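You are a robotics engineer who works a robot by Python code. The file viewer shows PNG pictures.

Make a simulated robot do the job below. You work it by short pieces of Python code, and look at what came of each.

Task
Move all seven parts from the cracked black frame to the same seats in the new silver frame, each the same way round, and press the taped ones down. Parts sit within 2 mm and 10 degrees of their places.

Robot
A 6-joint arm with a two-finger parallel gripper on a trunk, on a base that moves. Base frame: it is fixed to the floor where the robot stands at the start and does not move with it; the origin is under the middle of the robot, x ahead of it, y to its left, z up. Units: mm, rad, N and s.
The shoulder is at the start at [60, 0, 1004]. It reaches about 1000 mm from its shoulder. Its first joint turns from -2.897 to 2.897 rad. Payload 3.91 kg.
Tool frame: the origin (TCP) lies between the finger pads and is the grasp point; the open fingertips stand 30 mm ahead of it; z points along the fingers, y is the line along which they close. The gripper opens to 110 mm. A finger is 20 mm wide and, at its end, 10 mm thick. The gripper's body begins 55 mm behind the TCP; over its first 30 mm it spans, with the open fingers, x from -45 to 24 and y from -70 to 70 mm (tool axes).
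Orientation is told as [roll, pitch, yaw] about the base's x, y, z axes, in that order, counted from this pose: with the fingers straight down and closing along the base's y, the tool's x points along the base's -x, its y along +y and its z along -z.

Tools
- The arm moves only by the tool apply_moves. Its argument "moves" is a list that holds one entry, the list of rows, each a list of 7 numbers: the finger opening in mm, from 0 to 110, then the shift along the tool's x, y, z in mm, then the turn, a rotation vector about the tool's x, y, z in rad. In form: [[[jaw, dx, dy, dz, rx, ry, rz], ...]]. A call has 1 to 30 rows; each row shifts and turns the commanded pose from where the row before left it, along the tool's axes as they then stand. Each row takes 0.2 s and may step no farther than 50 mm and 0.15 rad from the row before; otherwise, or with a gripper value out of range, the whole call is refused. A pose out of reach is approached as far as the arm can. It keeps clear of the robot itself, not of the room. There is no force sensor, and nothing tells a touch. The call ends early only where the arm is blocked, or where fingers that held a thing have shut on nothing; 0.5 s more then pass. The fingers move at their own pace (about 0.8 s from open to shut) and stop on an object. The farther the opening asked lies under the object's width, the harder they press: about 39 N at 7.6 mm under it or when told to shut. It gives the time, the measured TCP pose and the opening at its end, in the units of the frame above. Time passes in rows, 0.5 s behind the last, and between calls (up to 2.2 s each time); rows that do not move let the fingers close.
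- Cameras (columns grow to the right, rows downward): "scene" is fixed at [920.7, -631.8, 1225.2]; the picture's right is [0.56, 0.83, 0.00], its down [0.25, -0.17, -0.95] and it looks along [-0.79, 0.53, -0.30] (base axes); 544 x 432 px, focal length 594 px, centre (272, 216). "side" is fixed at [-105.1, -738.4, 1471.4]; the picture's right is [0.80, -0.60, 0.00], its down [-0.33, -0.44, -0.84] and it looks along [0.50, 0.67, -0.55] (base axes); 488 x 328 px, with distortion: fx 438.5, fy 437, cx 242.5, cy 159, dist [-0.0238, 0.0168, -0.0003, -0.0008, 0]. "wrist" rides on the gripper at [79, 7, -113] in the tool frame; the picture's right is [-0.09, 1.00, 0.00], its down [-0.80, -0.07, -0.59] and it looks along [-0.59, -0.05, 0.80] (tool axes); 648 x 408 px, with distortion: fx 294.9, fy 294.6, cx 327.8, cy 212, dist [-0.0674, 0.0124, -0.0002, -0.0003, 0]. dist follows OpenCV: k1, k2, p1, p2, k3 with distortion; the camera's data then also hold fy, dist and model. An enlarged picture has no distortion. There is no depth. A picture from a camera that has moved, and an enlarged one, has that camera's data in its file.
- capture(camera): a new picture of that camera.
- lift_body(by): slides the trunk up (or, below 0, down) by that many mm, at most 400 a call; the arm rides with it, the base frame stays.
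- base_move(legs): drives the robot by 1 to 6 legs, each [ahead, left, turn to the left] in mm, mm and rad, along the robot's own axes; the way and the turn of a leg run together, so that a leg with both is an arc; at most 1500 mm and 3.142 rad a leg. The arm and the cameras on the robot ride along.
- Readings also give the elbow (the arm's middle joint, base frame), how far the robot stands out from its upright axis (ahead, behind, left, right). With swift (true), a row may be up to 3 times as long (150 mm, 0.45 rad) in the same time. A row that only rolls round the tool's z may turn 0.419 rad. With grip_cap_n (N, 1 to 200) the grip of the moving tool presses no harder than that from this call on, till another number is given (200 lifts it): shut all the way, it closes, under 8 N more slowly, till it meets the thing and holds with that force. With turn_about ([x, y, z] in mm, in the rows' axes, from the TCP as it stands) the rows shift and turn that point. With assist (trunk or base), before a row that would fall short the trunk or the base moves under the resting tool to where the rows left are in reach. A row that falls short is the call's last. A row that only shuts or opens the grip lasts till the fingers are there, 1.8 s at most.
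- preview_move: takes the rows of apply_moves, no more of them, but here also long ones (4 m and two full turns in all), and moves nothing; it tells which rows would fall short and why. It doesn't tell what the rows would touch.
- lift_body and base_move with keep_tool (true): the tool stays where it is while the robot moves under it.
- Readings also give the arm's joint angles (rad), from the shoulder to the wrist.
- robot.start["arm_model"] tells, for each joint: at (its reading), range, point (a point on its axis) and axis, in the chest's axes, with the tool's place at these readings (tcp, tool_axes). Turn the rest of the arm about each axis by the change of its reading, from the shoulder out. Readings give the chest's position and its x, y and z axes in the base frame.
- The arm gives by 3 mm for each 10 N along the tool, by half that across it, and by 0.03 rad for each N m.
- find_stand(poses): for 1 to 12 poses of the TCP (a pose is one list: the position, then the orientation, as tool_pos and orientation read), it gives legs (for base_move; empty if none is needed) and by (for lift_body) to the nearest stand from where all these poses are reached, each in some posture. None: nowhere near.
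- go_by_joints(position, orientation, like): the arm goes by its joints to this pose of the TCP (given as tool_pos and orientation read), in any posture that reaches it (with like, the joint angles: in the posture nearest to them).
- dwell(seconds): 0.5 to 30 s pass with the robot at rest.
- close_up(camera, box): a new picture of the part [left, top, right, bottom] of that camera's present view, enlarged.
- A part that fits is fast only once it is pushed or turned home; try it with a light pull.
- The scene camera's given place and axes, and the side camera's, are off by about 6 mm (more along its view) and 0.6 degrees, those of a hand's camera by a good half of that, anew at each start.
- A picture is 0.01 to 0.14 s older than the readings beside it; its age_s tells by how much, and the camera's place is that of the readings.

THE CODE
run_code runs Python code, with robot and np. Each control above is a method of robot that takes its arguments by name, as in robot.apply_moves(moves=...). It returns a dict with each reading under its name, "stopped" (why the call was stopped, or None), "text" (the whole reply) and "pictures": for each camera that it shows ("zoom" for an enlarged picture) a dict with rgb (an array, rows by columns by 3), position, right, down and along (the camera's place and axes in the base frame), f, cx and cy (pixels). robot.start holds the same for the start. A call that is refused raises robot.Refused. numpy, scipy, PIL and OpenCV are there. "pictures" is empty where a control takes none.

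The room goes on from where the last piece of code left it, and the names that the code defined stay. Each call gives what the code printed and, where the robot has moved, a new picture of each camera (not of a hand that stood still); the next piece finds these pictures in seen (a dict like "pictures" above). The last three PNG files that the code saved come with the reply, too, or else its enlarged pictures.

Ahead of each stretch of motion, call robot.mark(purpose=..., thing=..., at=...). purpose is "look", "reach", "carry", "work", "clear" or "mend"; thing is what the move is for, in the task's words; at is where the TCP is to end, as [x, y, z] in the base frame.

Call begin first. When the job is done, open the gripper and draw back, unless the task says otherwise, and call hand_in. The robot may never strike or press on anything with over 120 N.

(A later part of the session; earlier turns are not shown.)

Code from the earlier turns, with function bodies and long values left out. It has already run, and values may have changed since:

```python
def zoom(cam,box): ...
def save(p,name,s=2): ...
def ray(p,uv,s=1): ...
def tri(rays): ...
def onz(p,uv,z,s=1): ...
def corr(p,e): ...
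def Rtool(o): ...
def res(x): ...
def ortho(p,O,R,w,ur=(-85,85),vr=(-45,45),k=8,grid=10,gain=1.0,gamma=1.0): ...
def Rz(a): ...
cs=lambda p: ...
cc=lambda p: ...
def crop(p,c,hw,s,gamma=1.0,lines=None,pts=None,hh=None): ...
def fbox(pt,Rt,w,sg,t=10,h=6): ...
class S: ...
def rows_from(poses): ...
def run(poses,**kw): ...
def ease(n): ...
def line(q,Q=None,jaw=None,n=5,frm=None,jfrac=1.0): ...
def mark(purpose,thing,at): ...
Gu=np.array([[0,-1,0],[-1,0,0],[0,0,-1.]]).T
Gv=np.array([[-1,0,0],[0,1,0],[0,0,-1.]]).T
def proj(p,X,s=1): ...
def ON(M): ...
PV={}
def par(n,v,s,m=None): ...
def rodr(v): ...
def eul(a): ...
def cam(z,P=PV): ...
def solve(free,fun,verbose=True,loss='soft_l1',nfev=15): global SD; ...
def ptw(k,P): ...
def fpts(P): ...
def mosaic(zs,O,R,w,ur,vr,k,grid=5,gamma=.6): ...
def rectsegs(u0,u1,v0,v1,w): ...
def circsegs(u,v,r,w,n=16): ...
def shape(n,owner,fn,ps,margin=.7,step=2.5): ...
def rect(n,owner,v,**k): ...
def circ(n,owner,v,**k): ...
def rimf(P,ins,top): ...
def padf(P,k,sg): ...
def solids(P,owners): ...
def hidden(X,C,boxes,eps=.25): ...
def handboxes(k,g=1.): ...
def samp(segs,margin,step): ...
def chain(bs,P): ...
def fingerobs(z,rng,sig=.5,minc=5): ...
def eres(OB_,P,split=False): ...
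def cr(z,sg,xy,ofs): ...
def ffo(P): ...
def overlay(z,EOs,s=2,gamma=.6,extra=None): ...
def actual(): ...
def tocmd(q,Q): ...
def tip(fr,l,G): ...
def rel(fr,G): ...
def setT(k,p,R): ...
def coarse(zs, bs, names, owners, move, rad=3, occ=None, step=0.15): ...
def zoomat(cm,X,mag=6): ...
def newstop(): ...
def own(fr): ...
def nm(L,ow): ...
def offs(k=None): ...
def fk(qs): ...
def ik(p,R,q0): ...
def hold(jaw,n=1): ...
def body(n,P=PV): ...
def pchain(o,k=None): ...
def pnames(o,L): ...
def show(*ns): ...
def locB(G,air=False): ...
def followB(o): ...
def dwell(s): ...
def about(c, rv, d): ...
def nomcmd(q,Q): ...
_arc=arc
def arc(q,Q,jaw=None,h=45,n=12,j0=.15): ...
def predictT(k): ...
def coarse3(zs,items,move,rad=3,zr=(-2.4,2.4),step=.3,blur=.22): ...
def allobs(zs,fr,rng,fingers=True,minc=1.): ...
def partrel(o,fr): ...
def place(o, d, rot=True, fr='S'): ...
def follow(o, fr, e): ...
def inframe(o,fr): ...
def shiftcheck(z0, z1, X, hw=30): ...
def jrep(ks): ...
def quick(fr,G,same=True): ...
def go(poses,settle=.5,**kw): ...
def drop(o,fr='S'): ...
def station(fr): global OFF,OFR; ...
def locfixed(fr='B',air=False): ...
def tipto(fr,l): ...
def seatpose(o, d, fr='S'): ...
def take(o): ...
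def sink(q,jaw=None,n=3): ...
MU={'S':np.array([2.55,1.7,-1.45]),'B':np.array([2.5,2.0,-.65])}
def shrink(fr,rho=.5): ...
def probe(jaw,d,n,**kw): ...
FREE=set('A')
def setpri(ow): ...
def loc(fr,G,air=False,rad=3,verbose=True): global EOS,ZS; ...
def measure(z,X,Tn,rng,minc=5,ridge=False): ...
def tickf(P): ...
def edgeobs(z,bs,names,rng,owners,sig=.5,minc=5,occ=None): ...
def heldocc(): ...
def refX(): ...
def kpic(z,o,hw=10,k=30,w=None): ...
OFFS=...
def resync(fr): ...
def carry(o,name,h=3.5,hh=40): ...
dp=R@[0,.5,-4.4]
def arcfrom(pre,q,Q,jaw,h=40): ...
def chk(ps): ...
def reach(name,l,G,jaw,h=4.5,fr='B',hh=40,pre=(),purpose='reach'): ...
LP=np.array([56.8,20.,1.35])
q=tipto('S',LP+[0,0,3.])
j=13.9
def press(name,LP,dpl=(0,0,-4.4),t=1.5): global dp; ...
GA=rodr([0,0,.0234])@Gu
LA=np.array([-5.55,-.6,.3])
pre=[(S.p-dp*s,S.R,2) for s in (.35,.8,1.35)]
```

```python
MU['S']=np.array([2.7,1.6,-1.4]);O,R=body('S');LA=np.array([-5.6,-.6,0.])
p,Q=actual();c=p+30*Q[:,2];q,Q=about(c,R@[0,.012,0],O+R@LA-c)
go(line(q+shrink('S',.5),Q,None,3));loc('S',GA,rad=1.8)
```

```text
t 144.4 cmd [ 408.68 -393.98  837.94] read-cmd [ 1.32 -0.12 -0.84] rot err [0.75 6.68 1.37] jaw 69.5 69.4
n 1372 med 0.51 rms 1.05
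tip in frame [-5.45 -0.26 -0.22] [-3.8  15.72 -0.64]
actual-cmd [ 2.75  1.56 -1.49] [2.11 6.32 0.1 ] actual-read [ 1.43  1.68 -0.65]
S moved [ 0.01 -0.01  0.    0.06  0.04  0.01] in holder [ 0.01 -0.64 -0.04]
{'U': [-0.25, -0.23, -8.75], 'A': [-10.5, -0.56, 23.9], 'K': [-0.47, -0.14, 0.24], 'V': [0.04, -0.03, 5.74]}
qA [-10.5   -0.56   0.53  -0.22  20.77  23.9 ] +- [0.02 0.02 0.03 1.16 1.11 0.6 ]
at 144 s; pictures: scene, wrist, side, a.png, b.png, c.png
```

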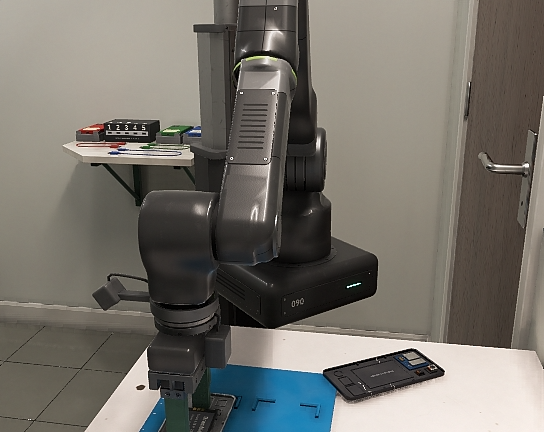

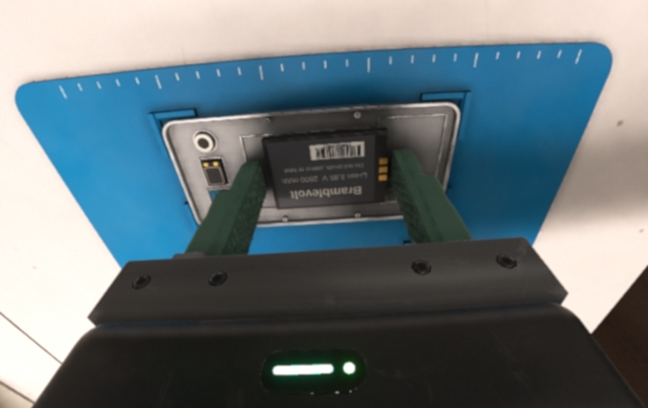

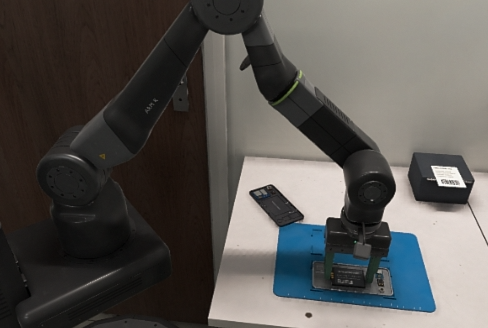

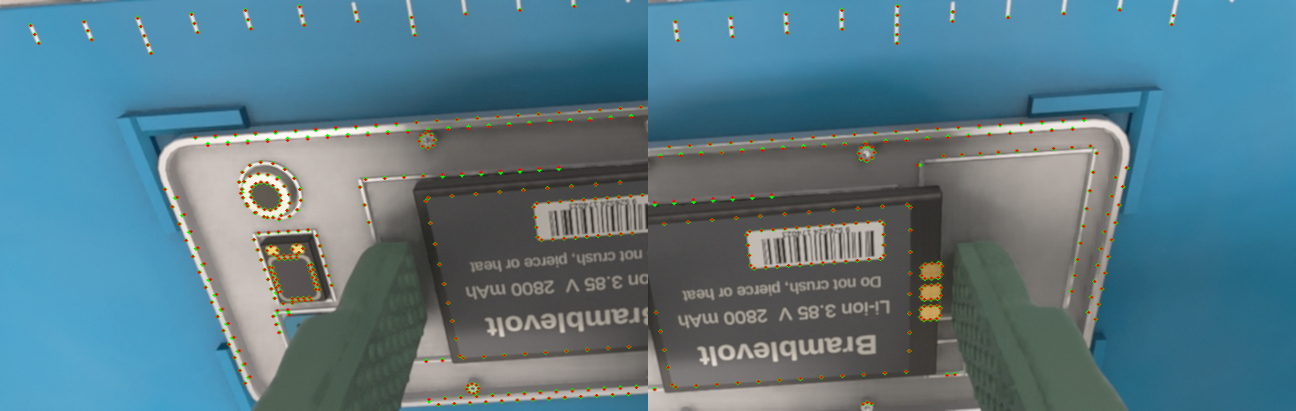

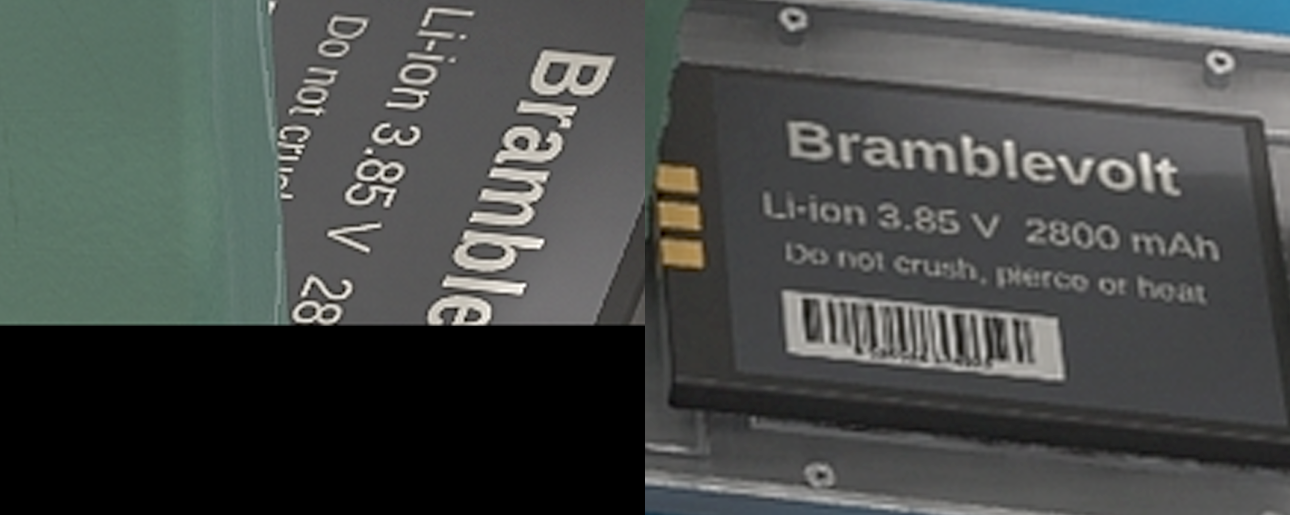

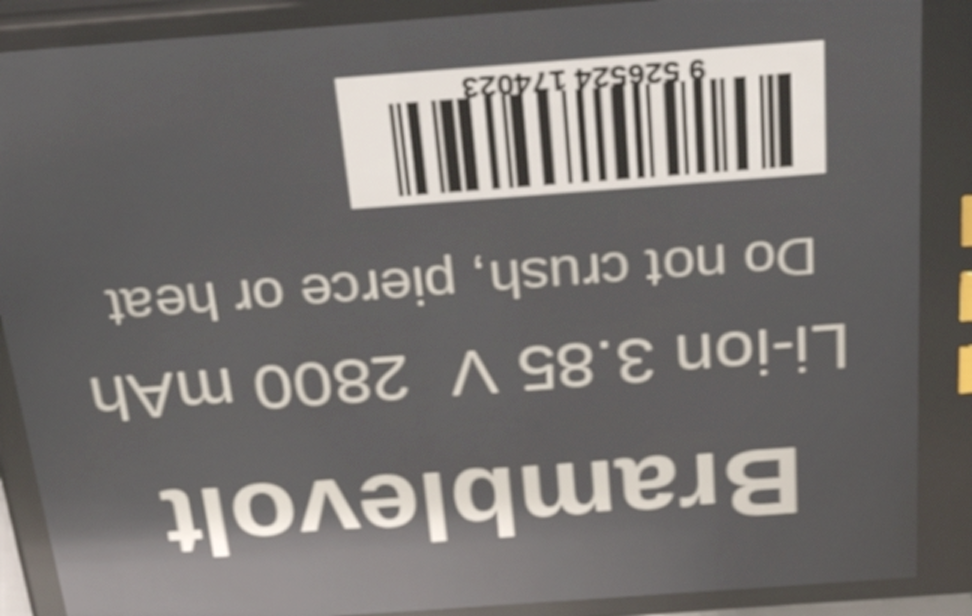

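```python
go(hold(61.7,1));loc('S',GA,rad=1.5)
assert S.last['grip_width']>62.6
take('A');FREE.discard('A');q,Q=place('A',[0,0,2.2],rot=True);q=q+shrink('S',.4)
mark('mend','battery',seatpose('A',[0,0,0])[0])
go(_arc(q,Q,S.jaw,2.,6));loc('S',Gu,rad=2.1)
```

```text
t 145.7 cmd [ 408.68 -393.98  837.94] read-cmd [ 2.02 -1.42 -0.04] rot err [2.13 8.13 1.37] jaw 61.7 63.4
n 1348 med 0.52 rms 1.04
tip in frame [-5.31 -0.48 -0.25] [-3.72 14.2  -1.77]
actual-cmd [ 2.69  1.32 -1.52] [ 1.15  5.1  -0.9 ] actual-read [ 0.67  2.74 -1.48]
S moved [ 0.04 -0.01 -0.    0.1  -0.03  0.12] in holder [ 0.05 -0.62 -0.04]
{'U': [-0.17, -0.25, -23.73], 'A': [-10.17, -0.57, 23.65], 'K': [-0.53, -0.12, 1.32], 'V': [-0.03, -0.02, 5.77]}
qA [-10.17  -0.57   0.59  -1.7   17.6   23.65] +- [0.02 0.02 0.03 1.16 1.18 0.64]
t 147.7 cmd [ 415.85 -400.57  839.47] read-cmd [ 0.55  0.07 -1.97] rot err [2.95 4.04 5.06] jaw 61.7 63.4
n 1334 med 0.54 rms 1.06
tip in frame [ 4.76  0.45 -0.07] [ 0.47 -3.1   1.82]
actual-cmd [ 2.87  1.74 -2.88] [3.   3.6  2.22] actual-read [ 2.32  1.66 -0.9 ]
S moved [ 0.01  0.   -0.    0.12 -0.03 -0.71] in holder [ 0.05 -0.61 -0.04]
{'U': [0.22, -0.27, -29.53], 'K': [-0.51, -0.1, -0.77], 'V': [-0.02, -0.0, 5.92]}
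qA [-10.17  -0.57   0.59  -1.91  17.59  23.65] +- [0.01 0.02 0.02 0.94 1.09 0.54]
held A vs seat [-0.06  0.36  0.77] [1.91 0.2  3.87]
at 148 s; pictures: scene, wrist, side, a.png, b.png, c.png
```

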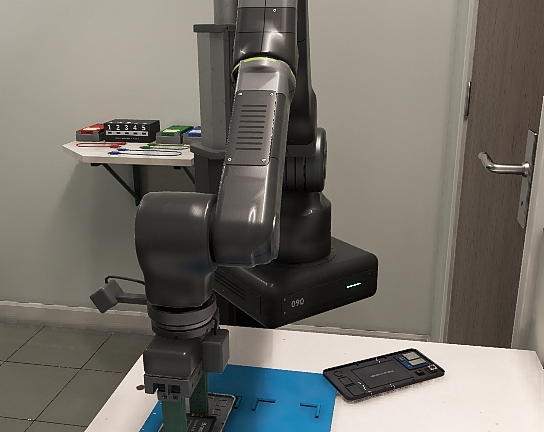

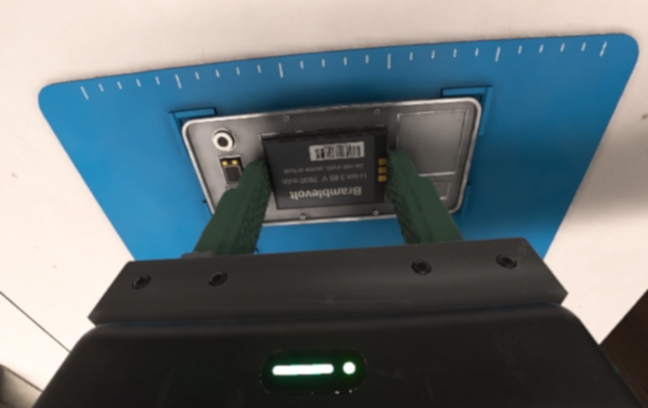

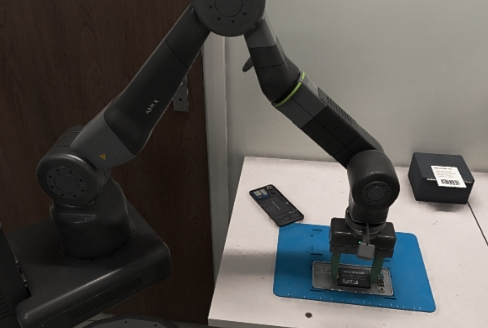

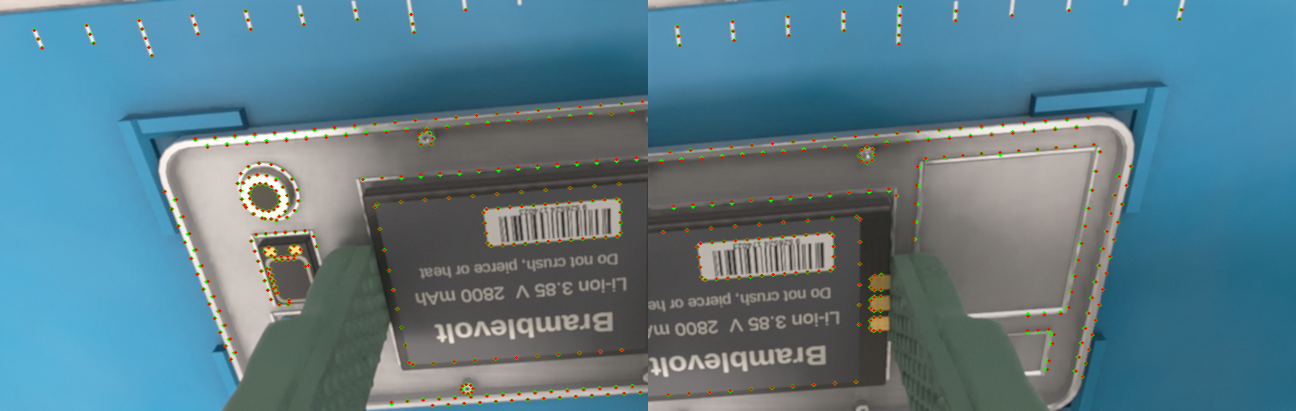

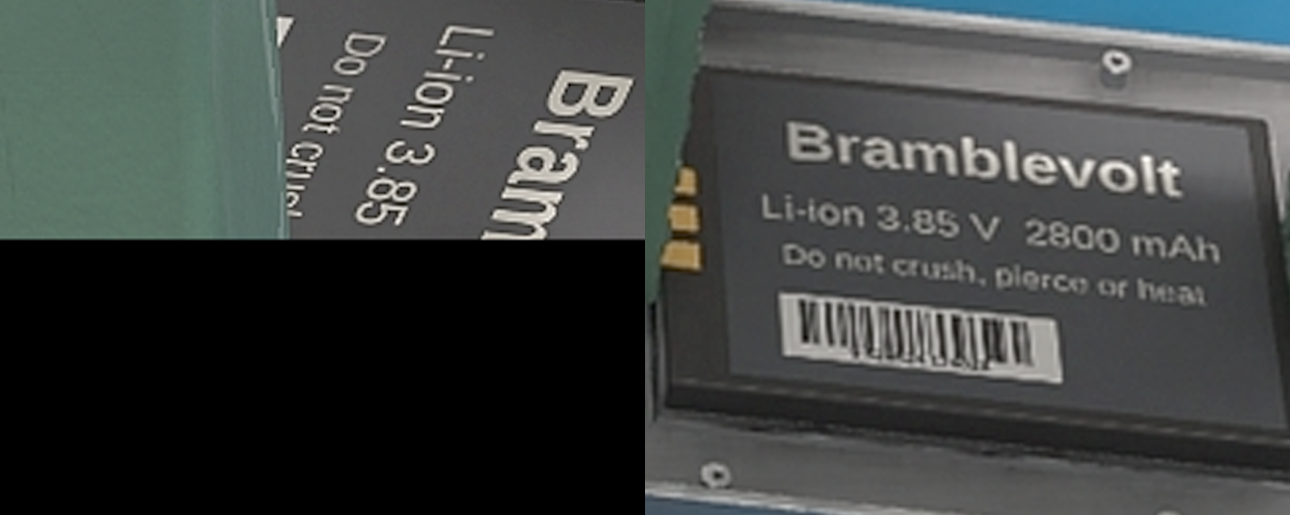

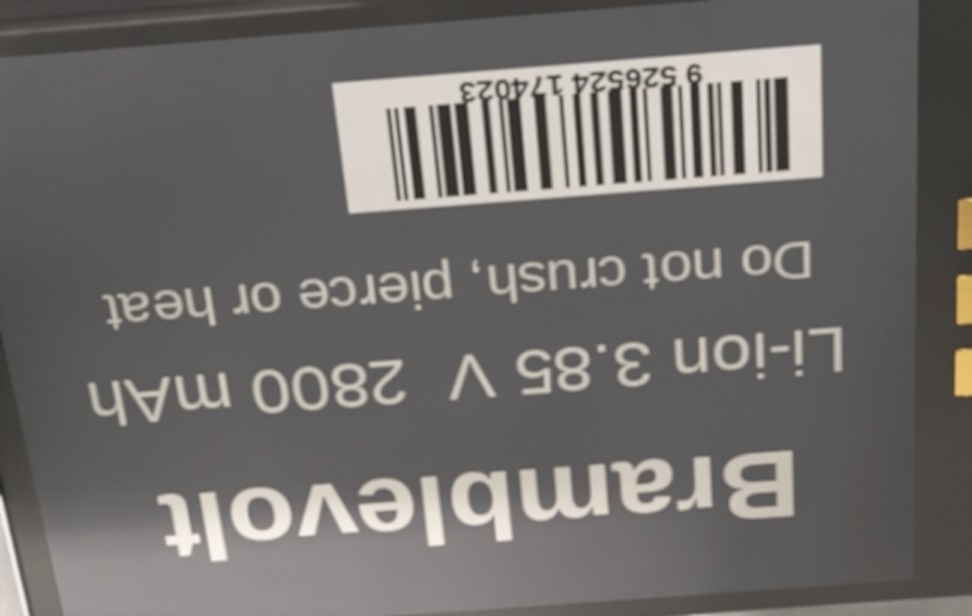

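```python
drop('A');PV['qU']=np.array([-.08,.3,0,0,0,-.01]);O,R=body('S')
LP=np.array([5.,0.,2.3]);q=tipto('S',LP+[0,0,3.2])+shrink('S',.5)
mark('clear','battery',tip('S',LP+[0,0,3.2],Gu)[0]);j=67.2
go(hold(j,1)+[(S.p+[0,0,1.],S.R,j),(S.p+[0,0,3.3]+(q-S.p)*[.3,.3,0],S.R,j),(q,S.R,j),(q,S.R,2)]);FREE.add('A');loc('S',Gu,rad=1.8)
```

```text
t 150.3 cmd [ 415.79 -400.99  844.3 ] read-cmd [ 0.21 -0.51 -3.  ] rot err [-1.3   5.43  5.05] jaw 2 0.1
n 1560 med 0.55 rms 1.01
tip in frame [ 4.87 -0.54  5.35] [-3.12 -3.67  1.23]
actual-cmd [ 2.33  1.46 -2.29] [0.11 5.81 1.46] actual-read [2.12 1.96 0.71]
S moved [-0.04 -0.01  0.01 -0.02  0.09 -0.17] in holder [ 0.03 -0.64 -0.04]
{'U': [-0.47, 0.13, -8.58], 'A': [0.18, 0.21, 3.0], 'K': [-0.47, -0.09, -0.12], 'V': [0.02, 0.01, 5.98]}
qA [ 0.18  0.21 -0.09 -2.37  0.56  3.  ] +- [0.02 0.02 0.03 1.49 1.16 0.59]
at 150 s; pictures: scene, wrist, side, a.png, b.png, c.png
```

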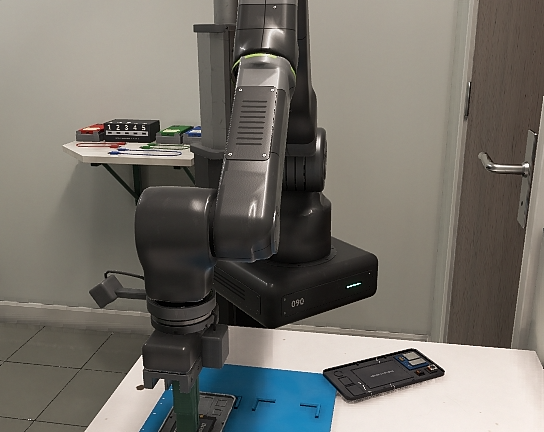

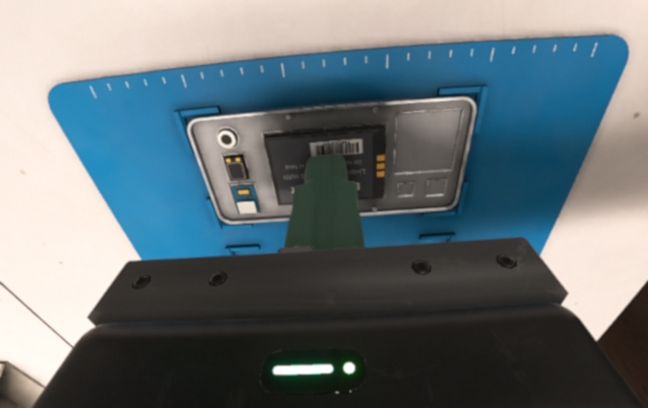

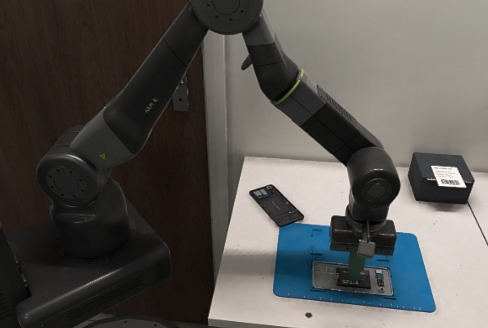

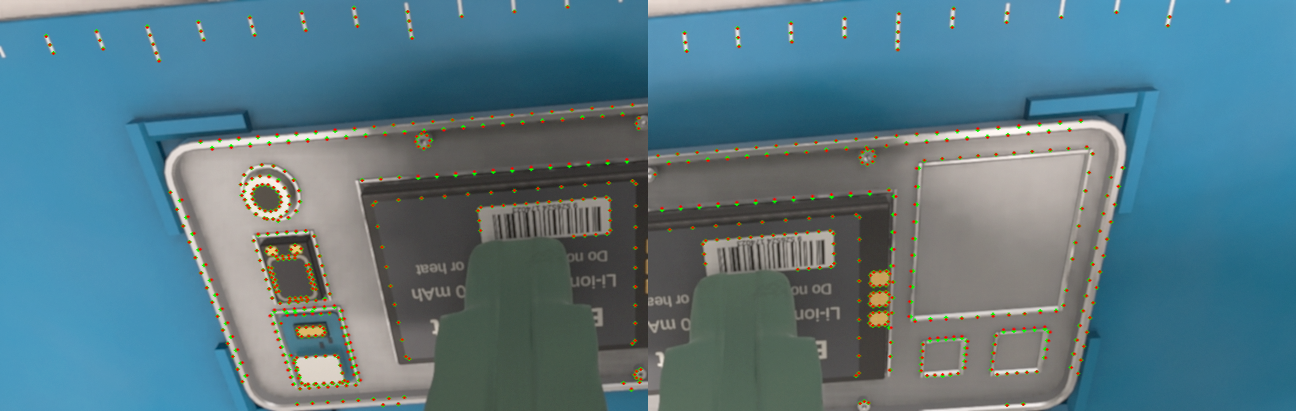

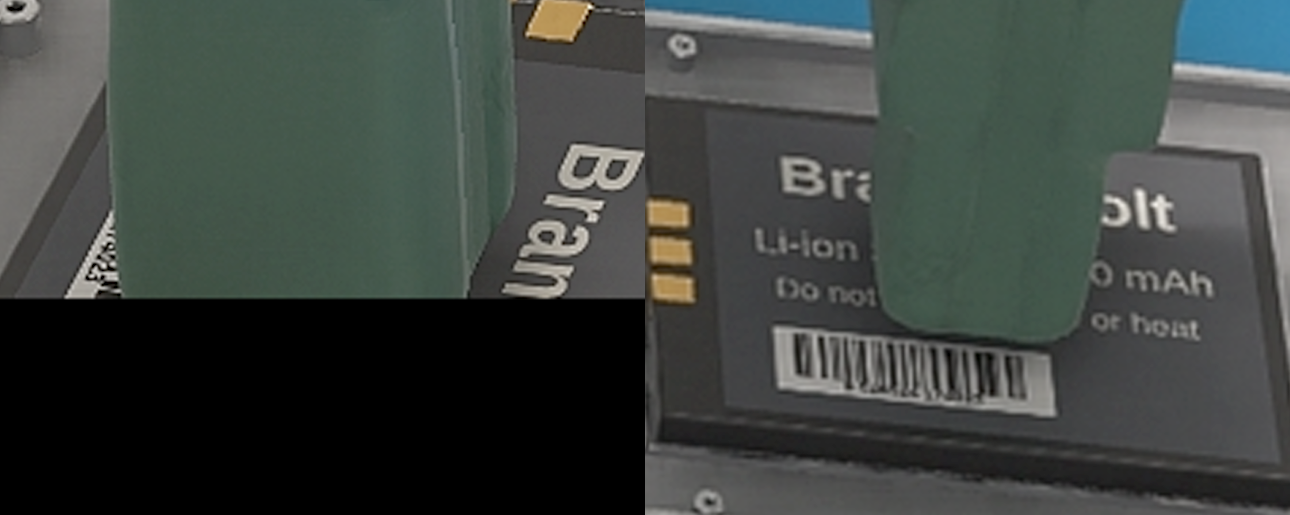

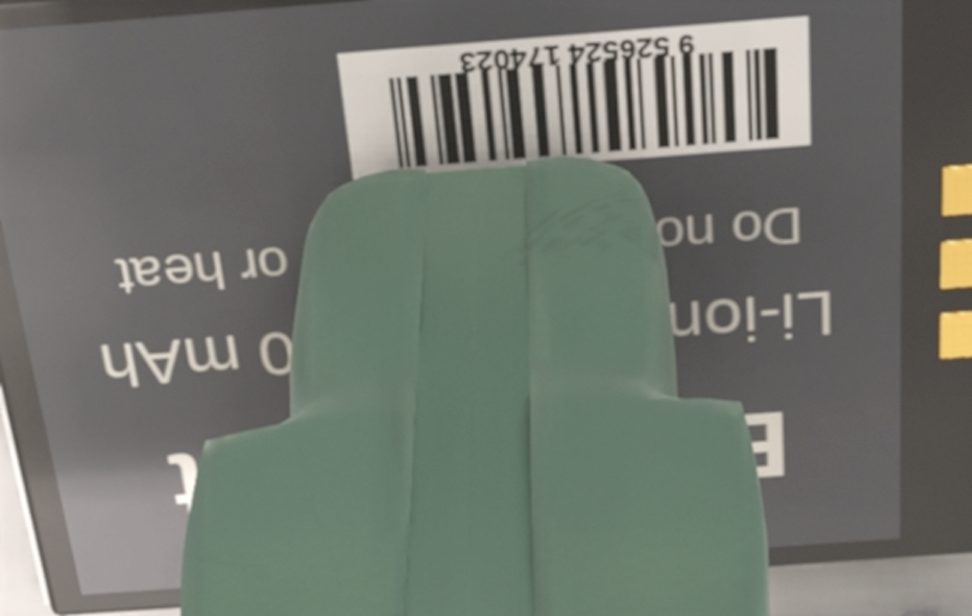

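```python
FREE.discard('A');MU['S']=np.array([2.6,1.55,-1.85]);ZREF=list(ZS)
press('battery',[5,-.3,2.2],(0,0,-4.5));loc('S',Gu,rad=1.8)
```

```text
t 153.3 cmd [ 415.86 -400.97  836.35] read-cmd [ 0.14 -1.03  2.85] rot err [-1.3   5.43  5.05] jaw 2 0.1
n 1587 med 0.59 rms 1.04
tip in frame [ 4.21 -0.82  2.01] [-2.87 -2.61  1.86]
actual-cmd [1.7  1.77 2.31] [1.   6.28 1.78] actual-read [ 1.57  2.8  -0.54]
S moved [ 0.09  0.09 -0.02  0.04 -0.09 -0.31] in holder [ 0.03 -0.51 -0.06]
{'U': [-0.46, 0.08, -9.42], 'A': [0.23, 0.21, 2.88], 'K': [-0.47, -0.13, 0.88], 'V': [0.04, -0.03, 5.9]}
at 153 s; pictures: scene, wrist, side, a.png, b.png, c.png
```

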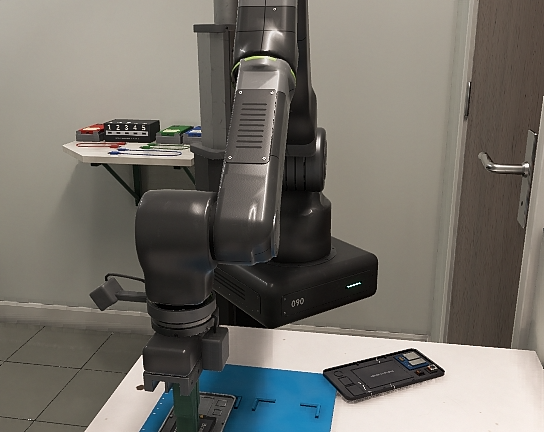

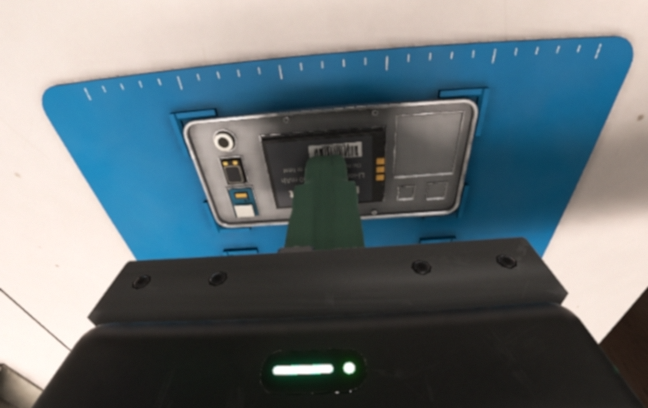

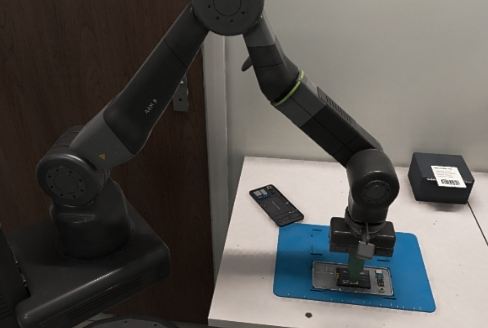

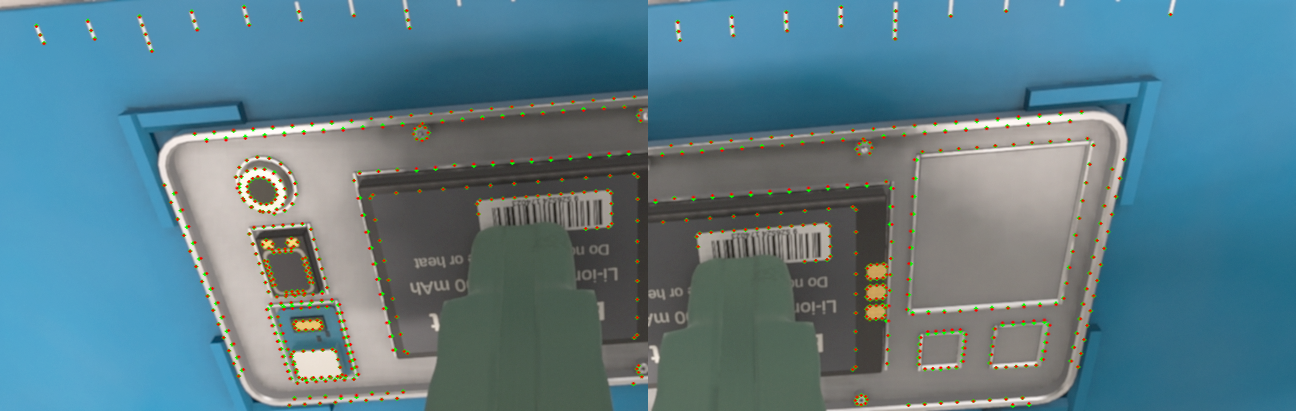

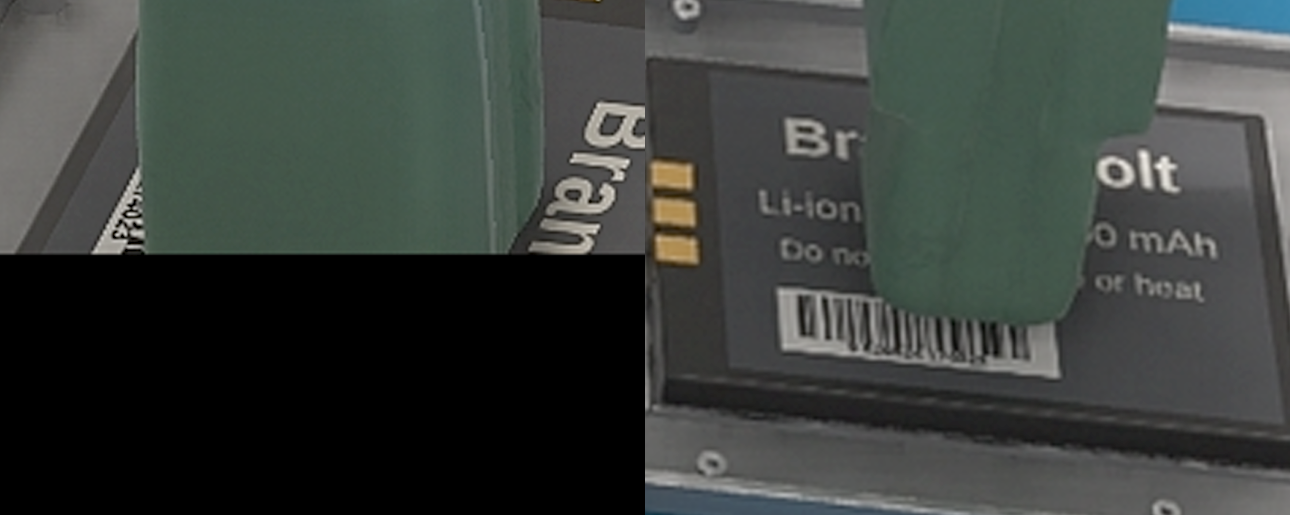

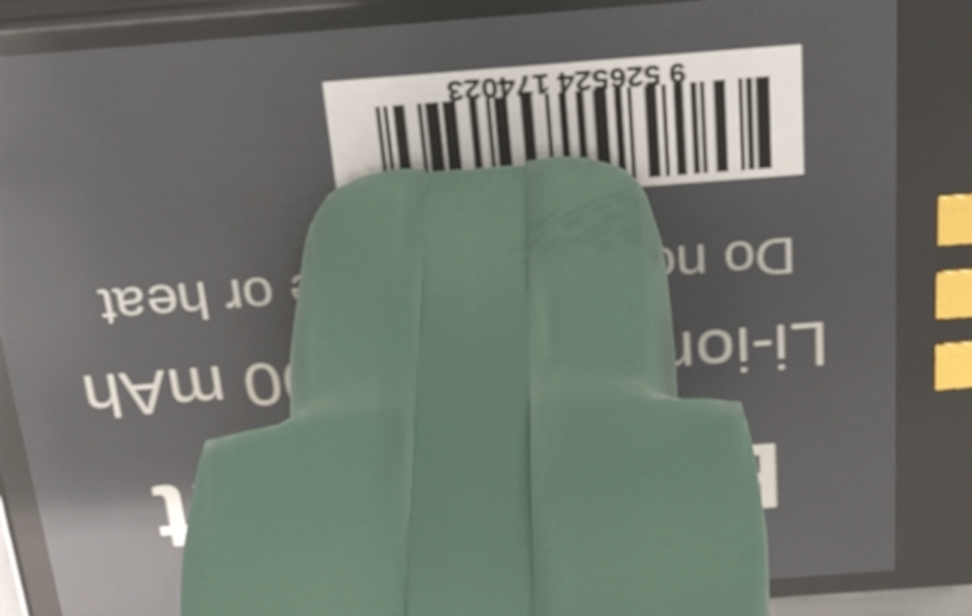

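```python
print(Gu,Gv,S.last['joints'] if 'joints' in S.last else S.last.keys())
print([ (j['range']) for j in robot.start['arm_model']['joints']] if 'joints' in robot.start['arm_model'] else robot.start['arm_model'])
locfixed_ok=True
O,R=body('B');zb=[zoomat('scene',O+R@[-50,0,0],6),zoomat('side',O+R@[-50,0,0],6)]
save(np.hstack([ortho(cam(z),O,R,-1.2,(-76,-24),(-38,38),11,4,gamma=.6) for z in zb]),'a.png',1)
save(255*(zb[0]['rgb']/255.)**.7,'b.png',2)
for G in (Gv,rodr([0,0,np.pi])@Gv):
    GM=rodr([0,-np.radians(13),0])@G
    for fr in 'BS':
        station(fr);q,Q=nomcmd(*tip(fr,[-34.3,-1,6],GM));ps=arcfrom([],q,Q,13,35)
        print(G[:,0],fr,len(ps),robot.preview_move(moves=[rows_from(ps)])['text'][:300] if len(ps)<=30 else '')
```

```text
[[ 0. -1.  0.]
 [-1.  0.  0.]
 [ 0.  0. -1.]] [[-1.  0.  0.]
 [ 0.  1.  0.]
 [ 0.  0. -1.]] dict_keys(['stopped', 'text', 'time', 'tool_pos', 'orientation', 'grip_width', 'joint angles', 'elbow', 'trunk travel left (down, up)', 'robot x, y, heading', 'stands out', 'chest position', 'chest axes', 'pictures'])
{'at': [1.51268, 0.02164, 0.0, 1.48475, -0.00052, 1.6345, -1.51093], 'range': [[-2.86234, 2.86234], [-1.46608, 2.05949], [0.0, 0.0], [0.03491, 2.6529], [-2.86234, 2.86234], [-2.00713, 2.00713], [-3.00197, 3.00197]], 'point': [[60.5, 0.5, -179.9], [60.6, 0.6, 0.1], [60.8, -2.1, 129.1], [58.4, 41.5, 431.0], [65.3, -76.5, 388.6], [14.5, -324.1, 404.6], [14.4, -324.2, 334.6]], 'axis': [[-0.0006, -0.0006, -1.0], [0.9983, 0.0582, -0.0006], [0.0, 0.0, 0.0], [0.9983, 0.0582, -0.0006], [0.0581, -0.9962, 0.065], [0.9983, 0.0581, -0.0012], [-0.0011, -0.0015, -1.0]], 'slides': [False, False, False, False, False, False, False], 'tcp': [14.3, -324.4, 199.6], 'tool_axes': [[-1.0, 0.0018, 0.0011], [0.0018, 1.0, -0.0015], [-0.0011, -0.0015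, -1.0]]}
[-1.  0.  0.] B 41 
[-1.  0.  0.] S 26 every row is in reach
[ 1. -0.  0.] B 16 every row is in reach
[ 1. -0.  0.] S 26 every row is in reach
at 153 s; pictures: scene, wrist, side, a.png, b.png
```

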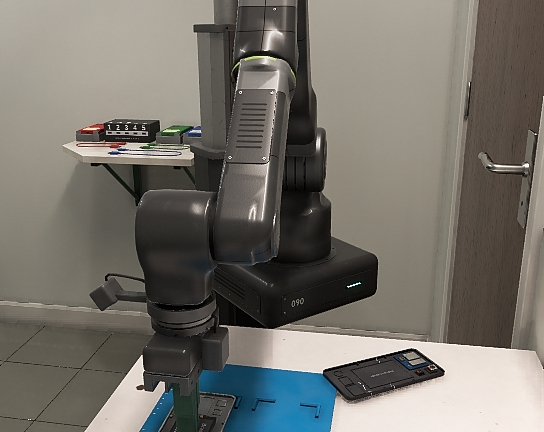

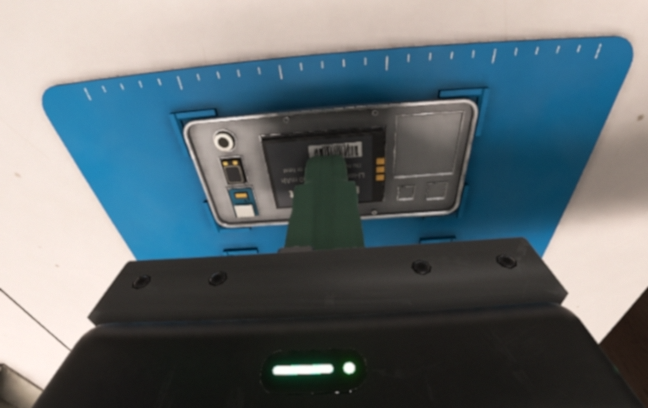

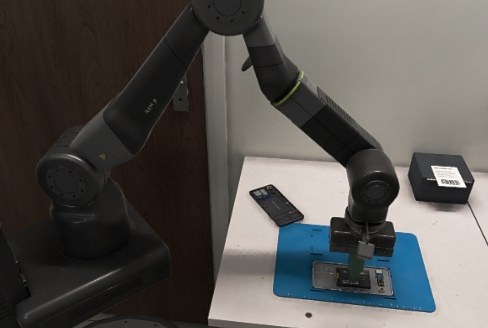

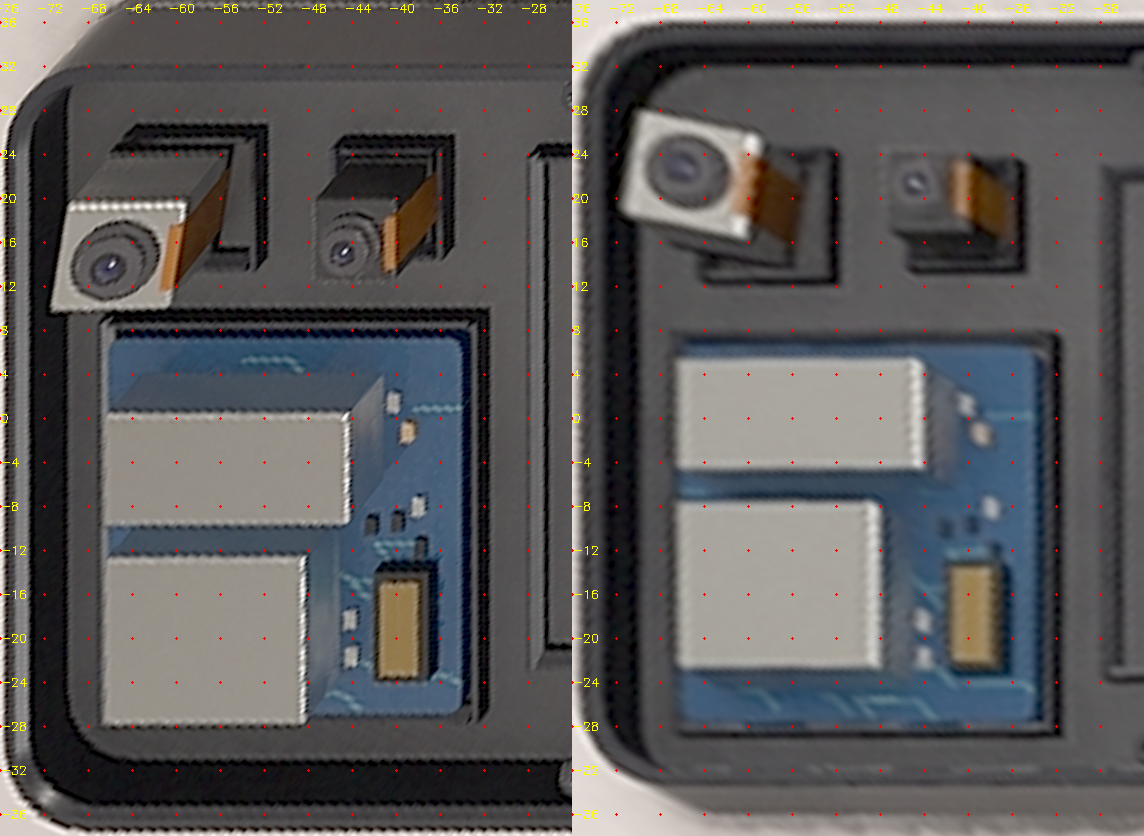

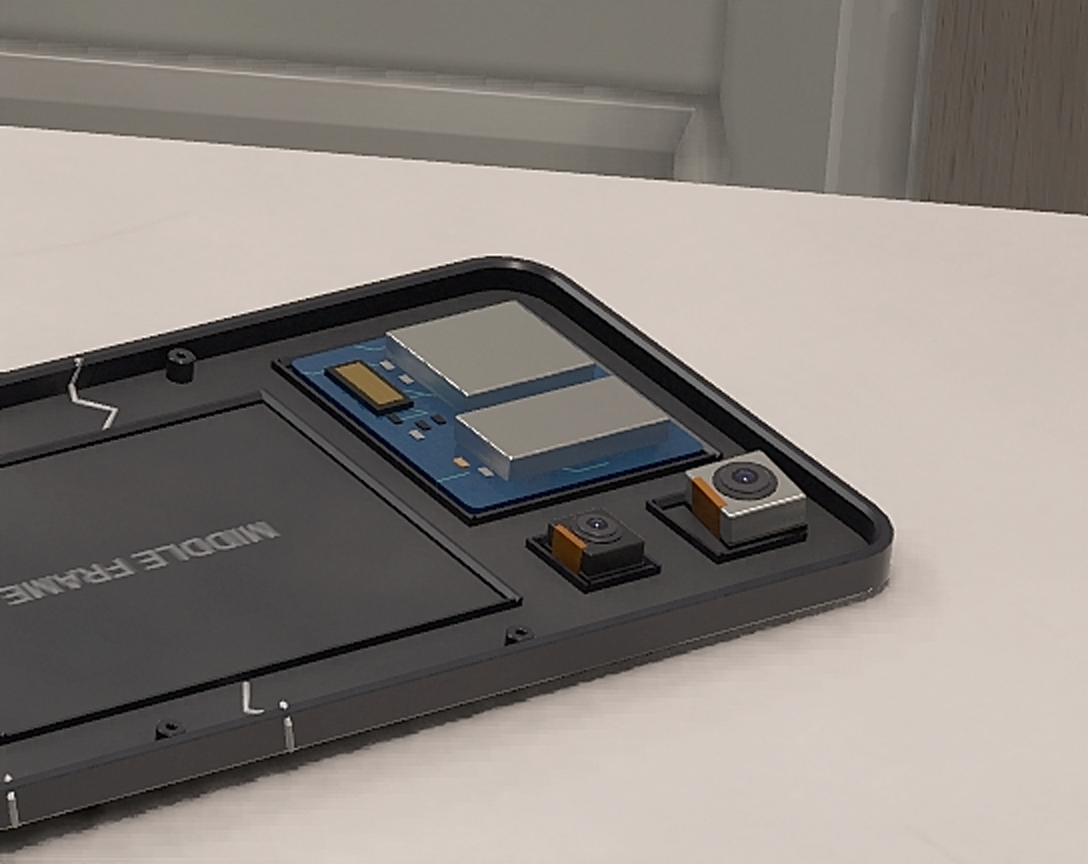

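```python
Gw=np.diag([1.,-1,-1]);GM=rodr([0,-np.radians(13),0])@Gw;LM=np.array([-34.46,-1.6,1.6])
MU['B']=np.array([2.7,1.7,-1.4]);OFFS['B']=(MU['B'],np.array([-.0008,.0035,.001]))
pre=[(S.p-dp*s,S.R,2) for s in (.35,.8,1.3)]
reach('main board',LM,GM,12.2,h=4.5,pre=pre,hh=35);loc('B',GM,rad=3.3)
```

```text
t 157.8 cmd [450.85 -91.86 841.19] read-cmd [ 0.75 -0.44 -0.69] rot err [-0.52  1.79  0.52] jaw 12.2 11.8
n 1013 med 0.43 rms 1.03
tip in frame [-34.08  -2.03   6.76] [ 3.32  2.26 -2.86]
actual-cmd [ 2.13  1.35 -0.59] [ 0.89 -0.55 -0.96] actual-read [1.38 1.79 0.1 ]
B moved [ 0.05 -0.02  0.12  0.34  0.07  0.81]  
{'M': [-0.42, -0.23, -4.52], 'R': [-2.04, 0.72, -140.38], 'F': [0.29, 0.51, -8.86]}
qR [  -2.04    0.72    0.56  -47.46  140.97 -140.38] +- [ 0.45  0.49  0.37 10.05 10.47 17.59]
at 158 s; pictures: scene, wrist, side, a.png, b.png, c.png
```

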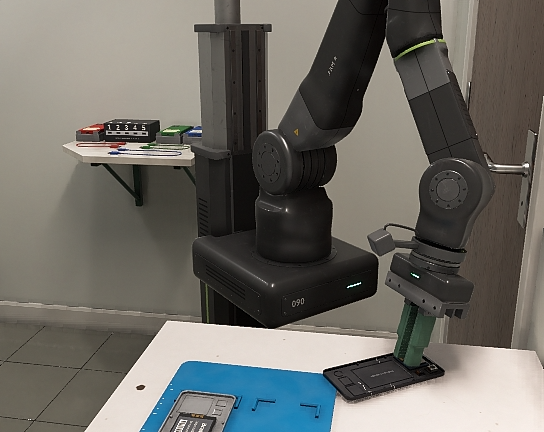

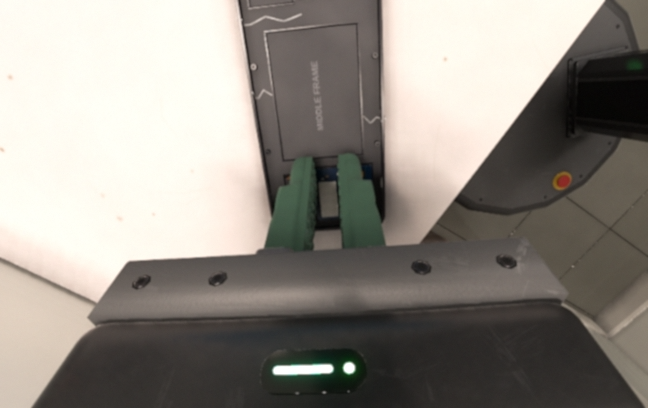

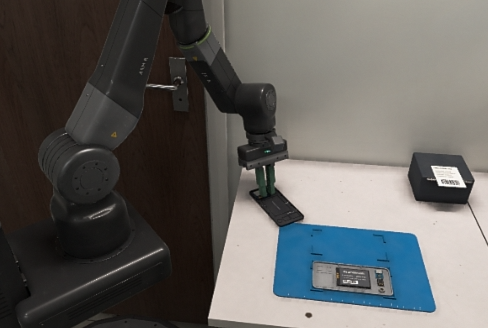

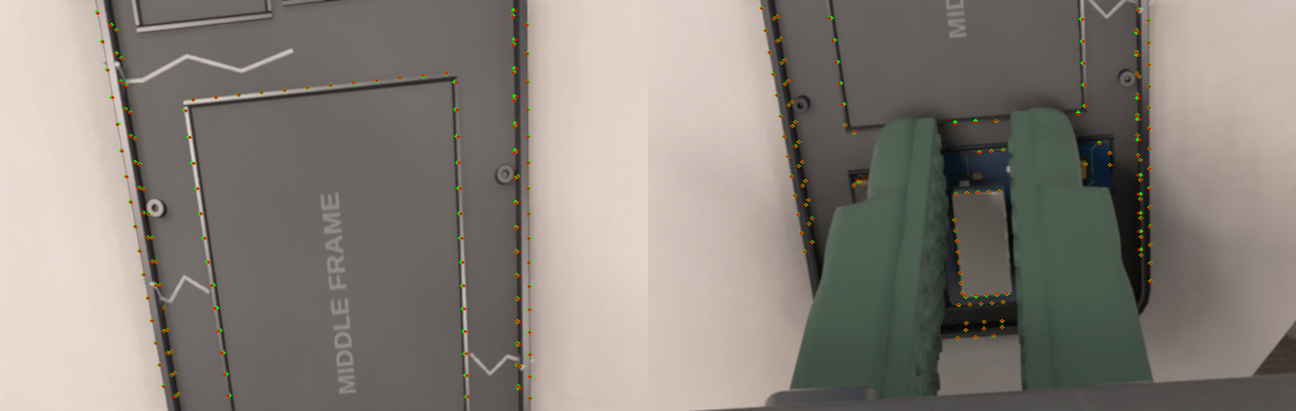

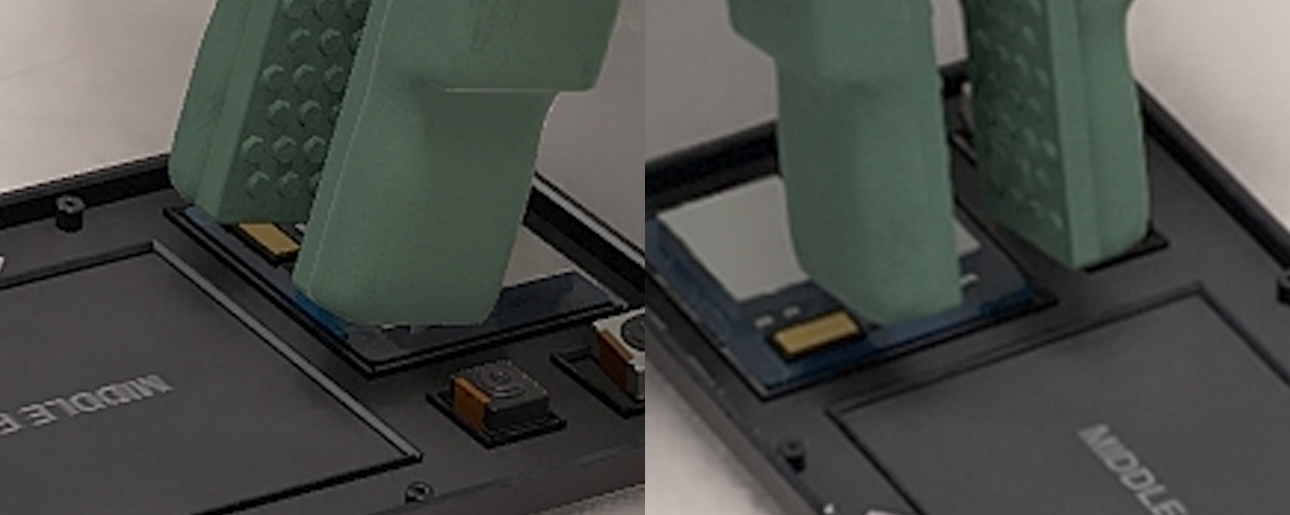

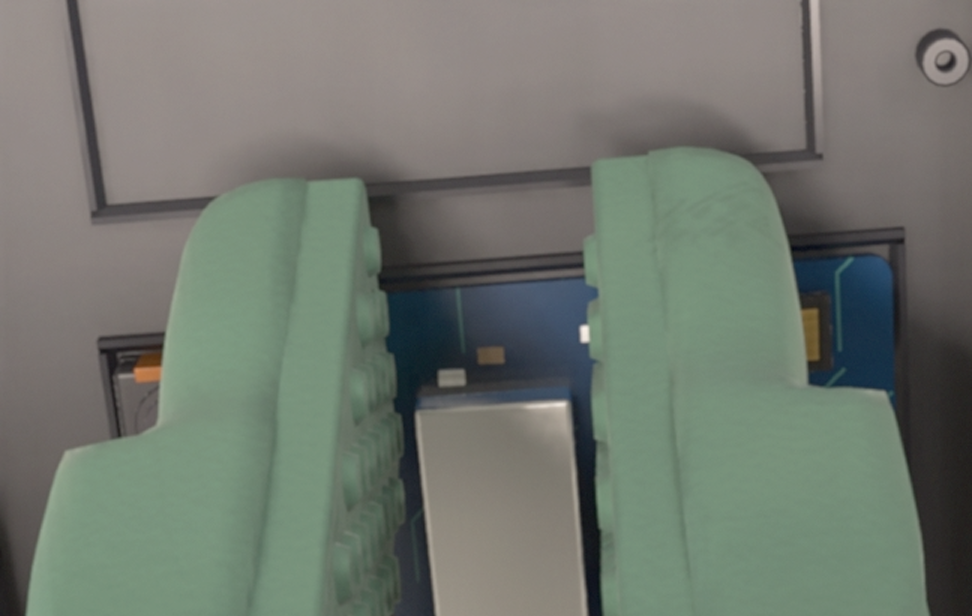

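```python
MU['B']=np.array([2.5,1.55,-1.15]);LM=np.array([-34.4,-1.4,1.6])
go(sink(tipto('B',LM+[0,0,.8])+shrink('B',.45),None,3));loc('B',GM,rad=1.8)
```

```text
t 159.2 cmd [451.3  -91.86 837.14] read-cmd [ 2.3  -0.84 -1.34] rot err [-0.52  1.79  0.52] jaw 12.2 11.8
n 960 med 0.42 rms 0.95
tip in frame [-34.15  -1.24   2.17] [ 1.82  3.   -2.13]
actual-cmd [ 2.44  1.19 -1.09] [ 1.91  0.05 -0.3 ] actual-read [0.15 2.03 0.25]
B moved [-0.01  0.04  0.02  0.75  0.16 -0.05]  
{'M': [-0.44, -0.21, -3.22], 'R': [-2.01, 0.72, -128.83], 'F': [0.26, 0.86, -4.07]}
qR [  -2.01    0.72    0.51  -52.74  133.35 -128.83] +- [ 0.45  0.49  0.37 10.03 10.38 18.02]
at 159 s; pictures: scene, wrist, side, a.png, b.png, c.png
```

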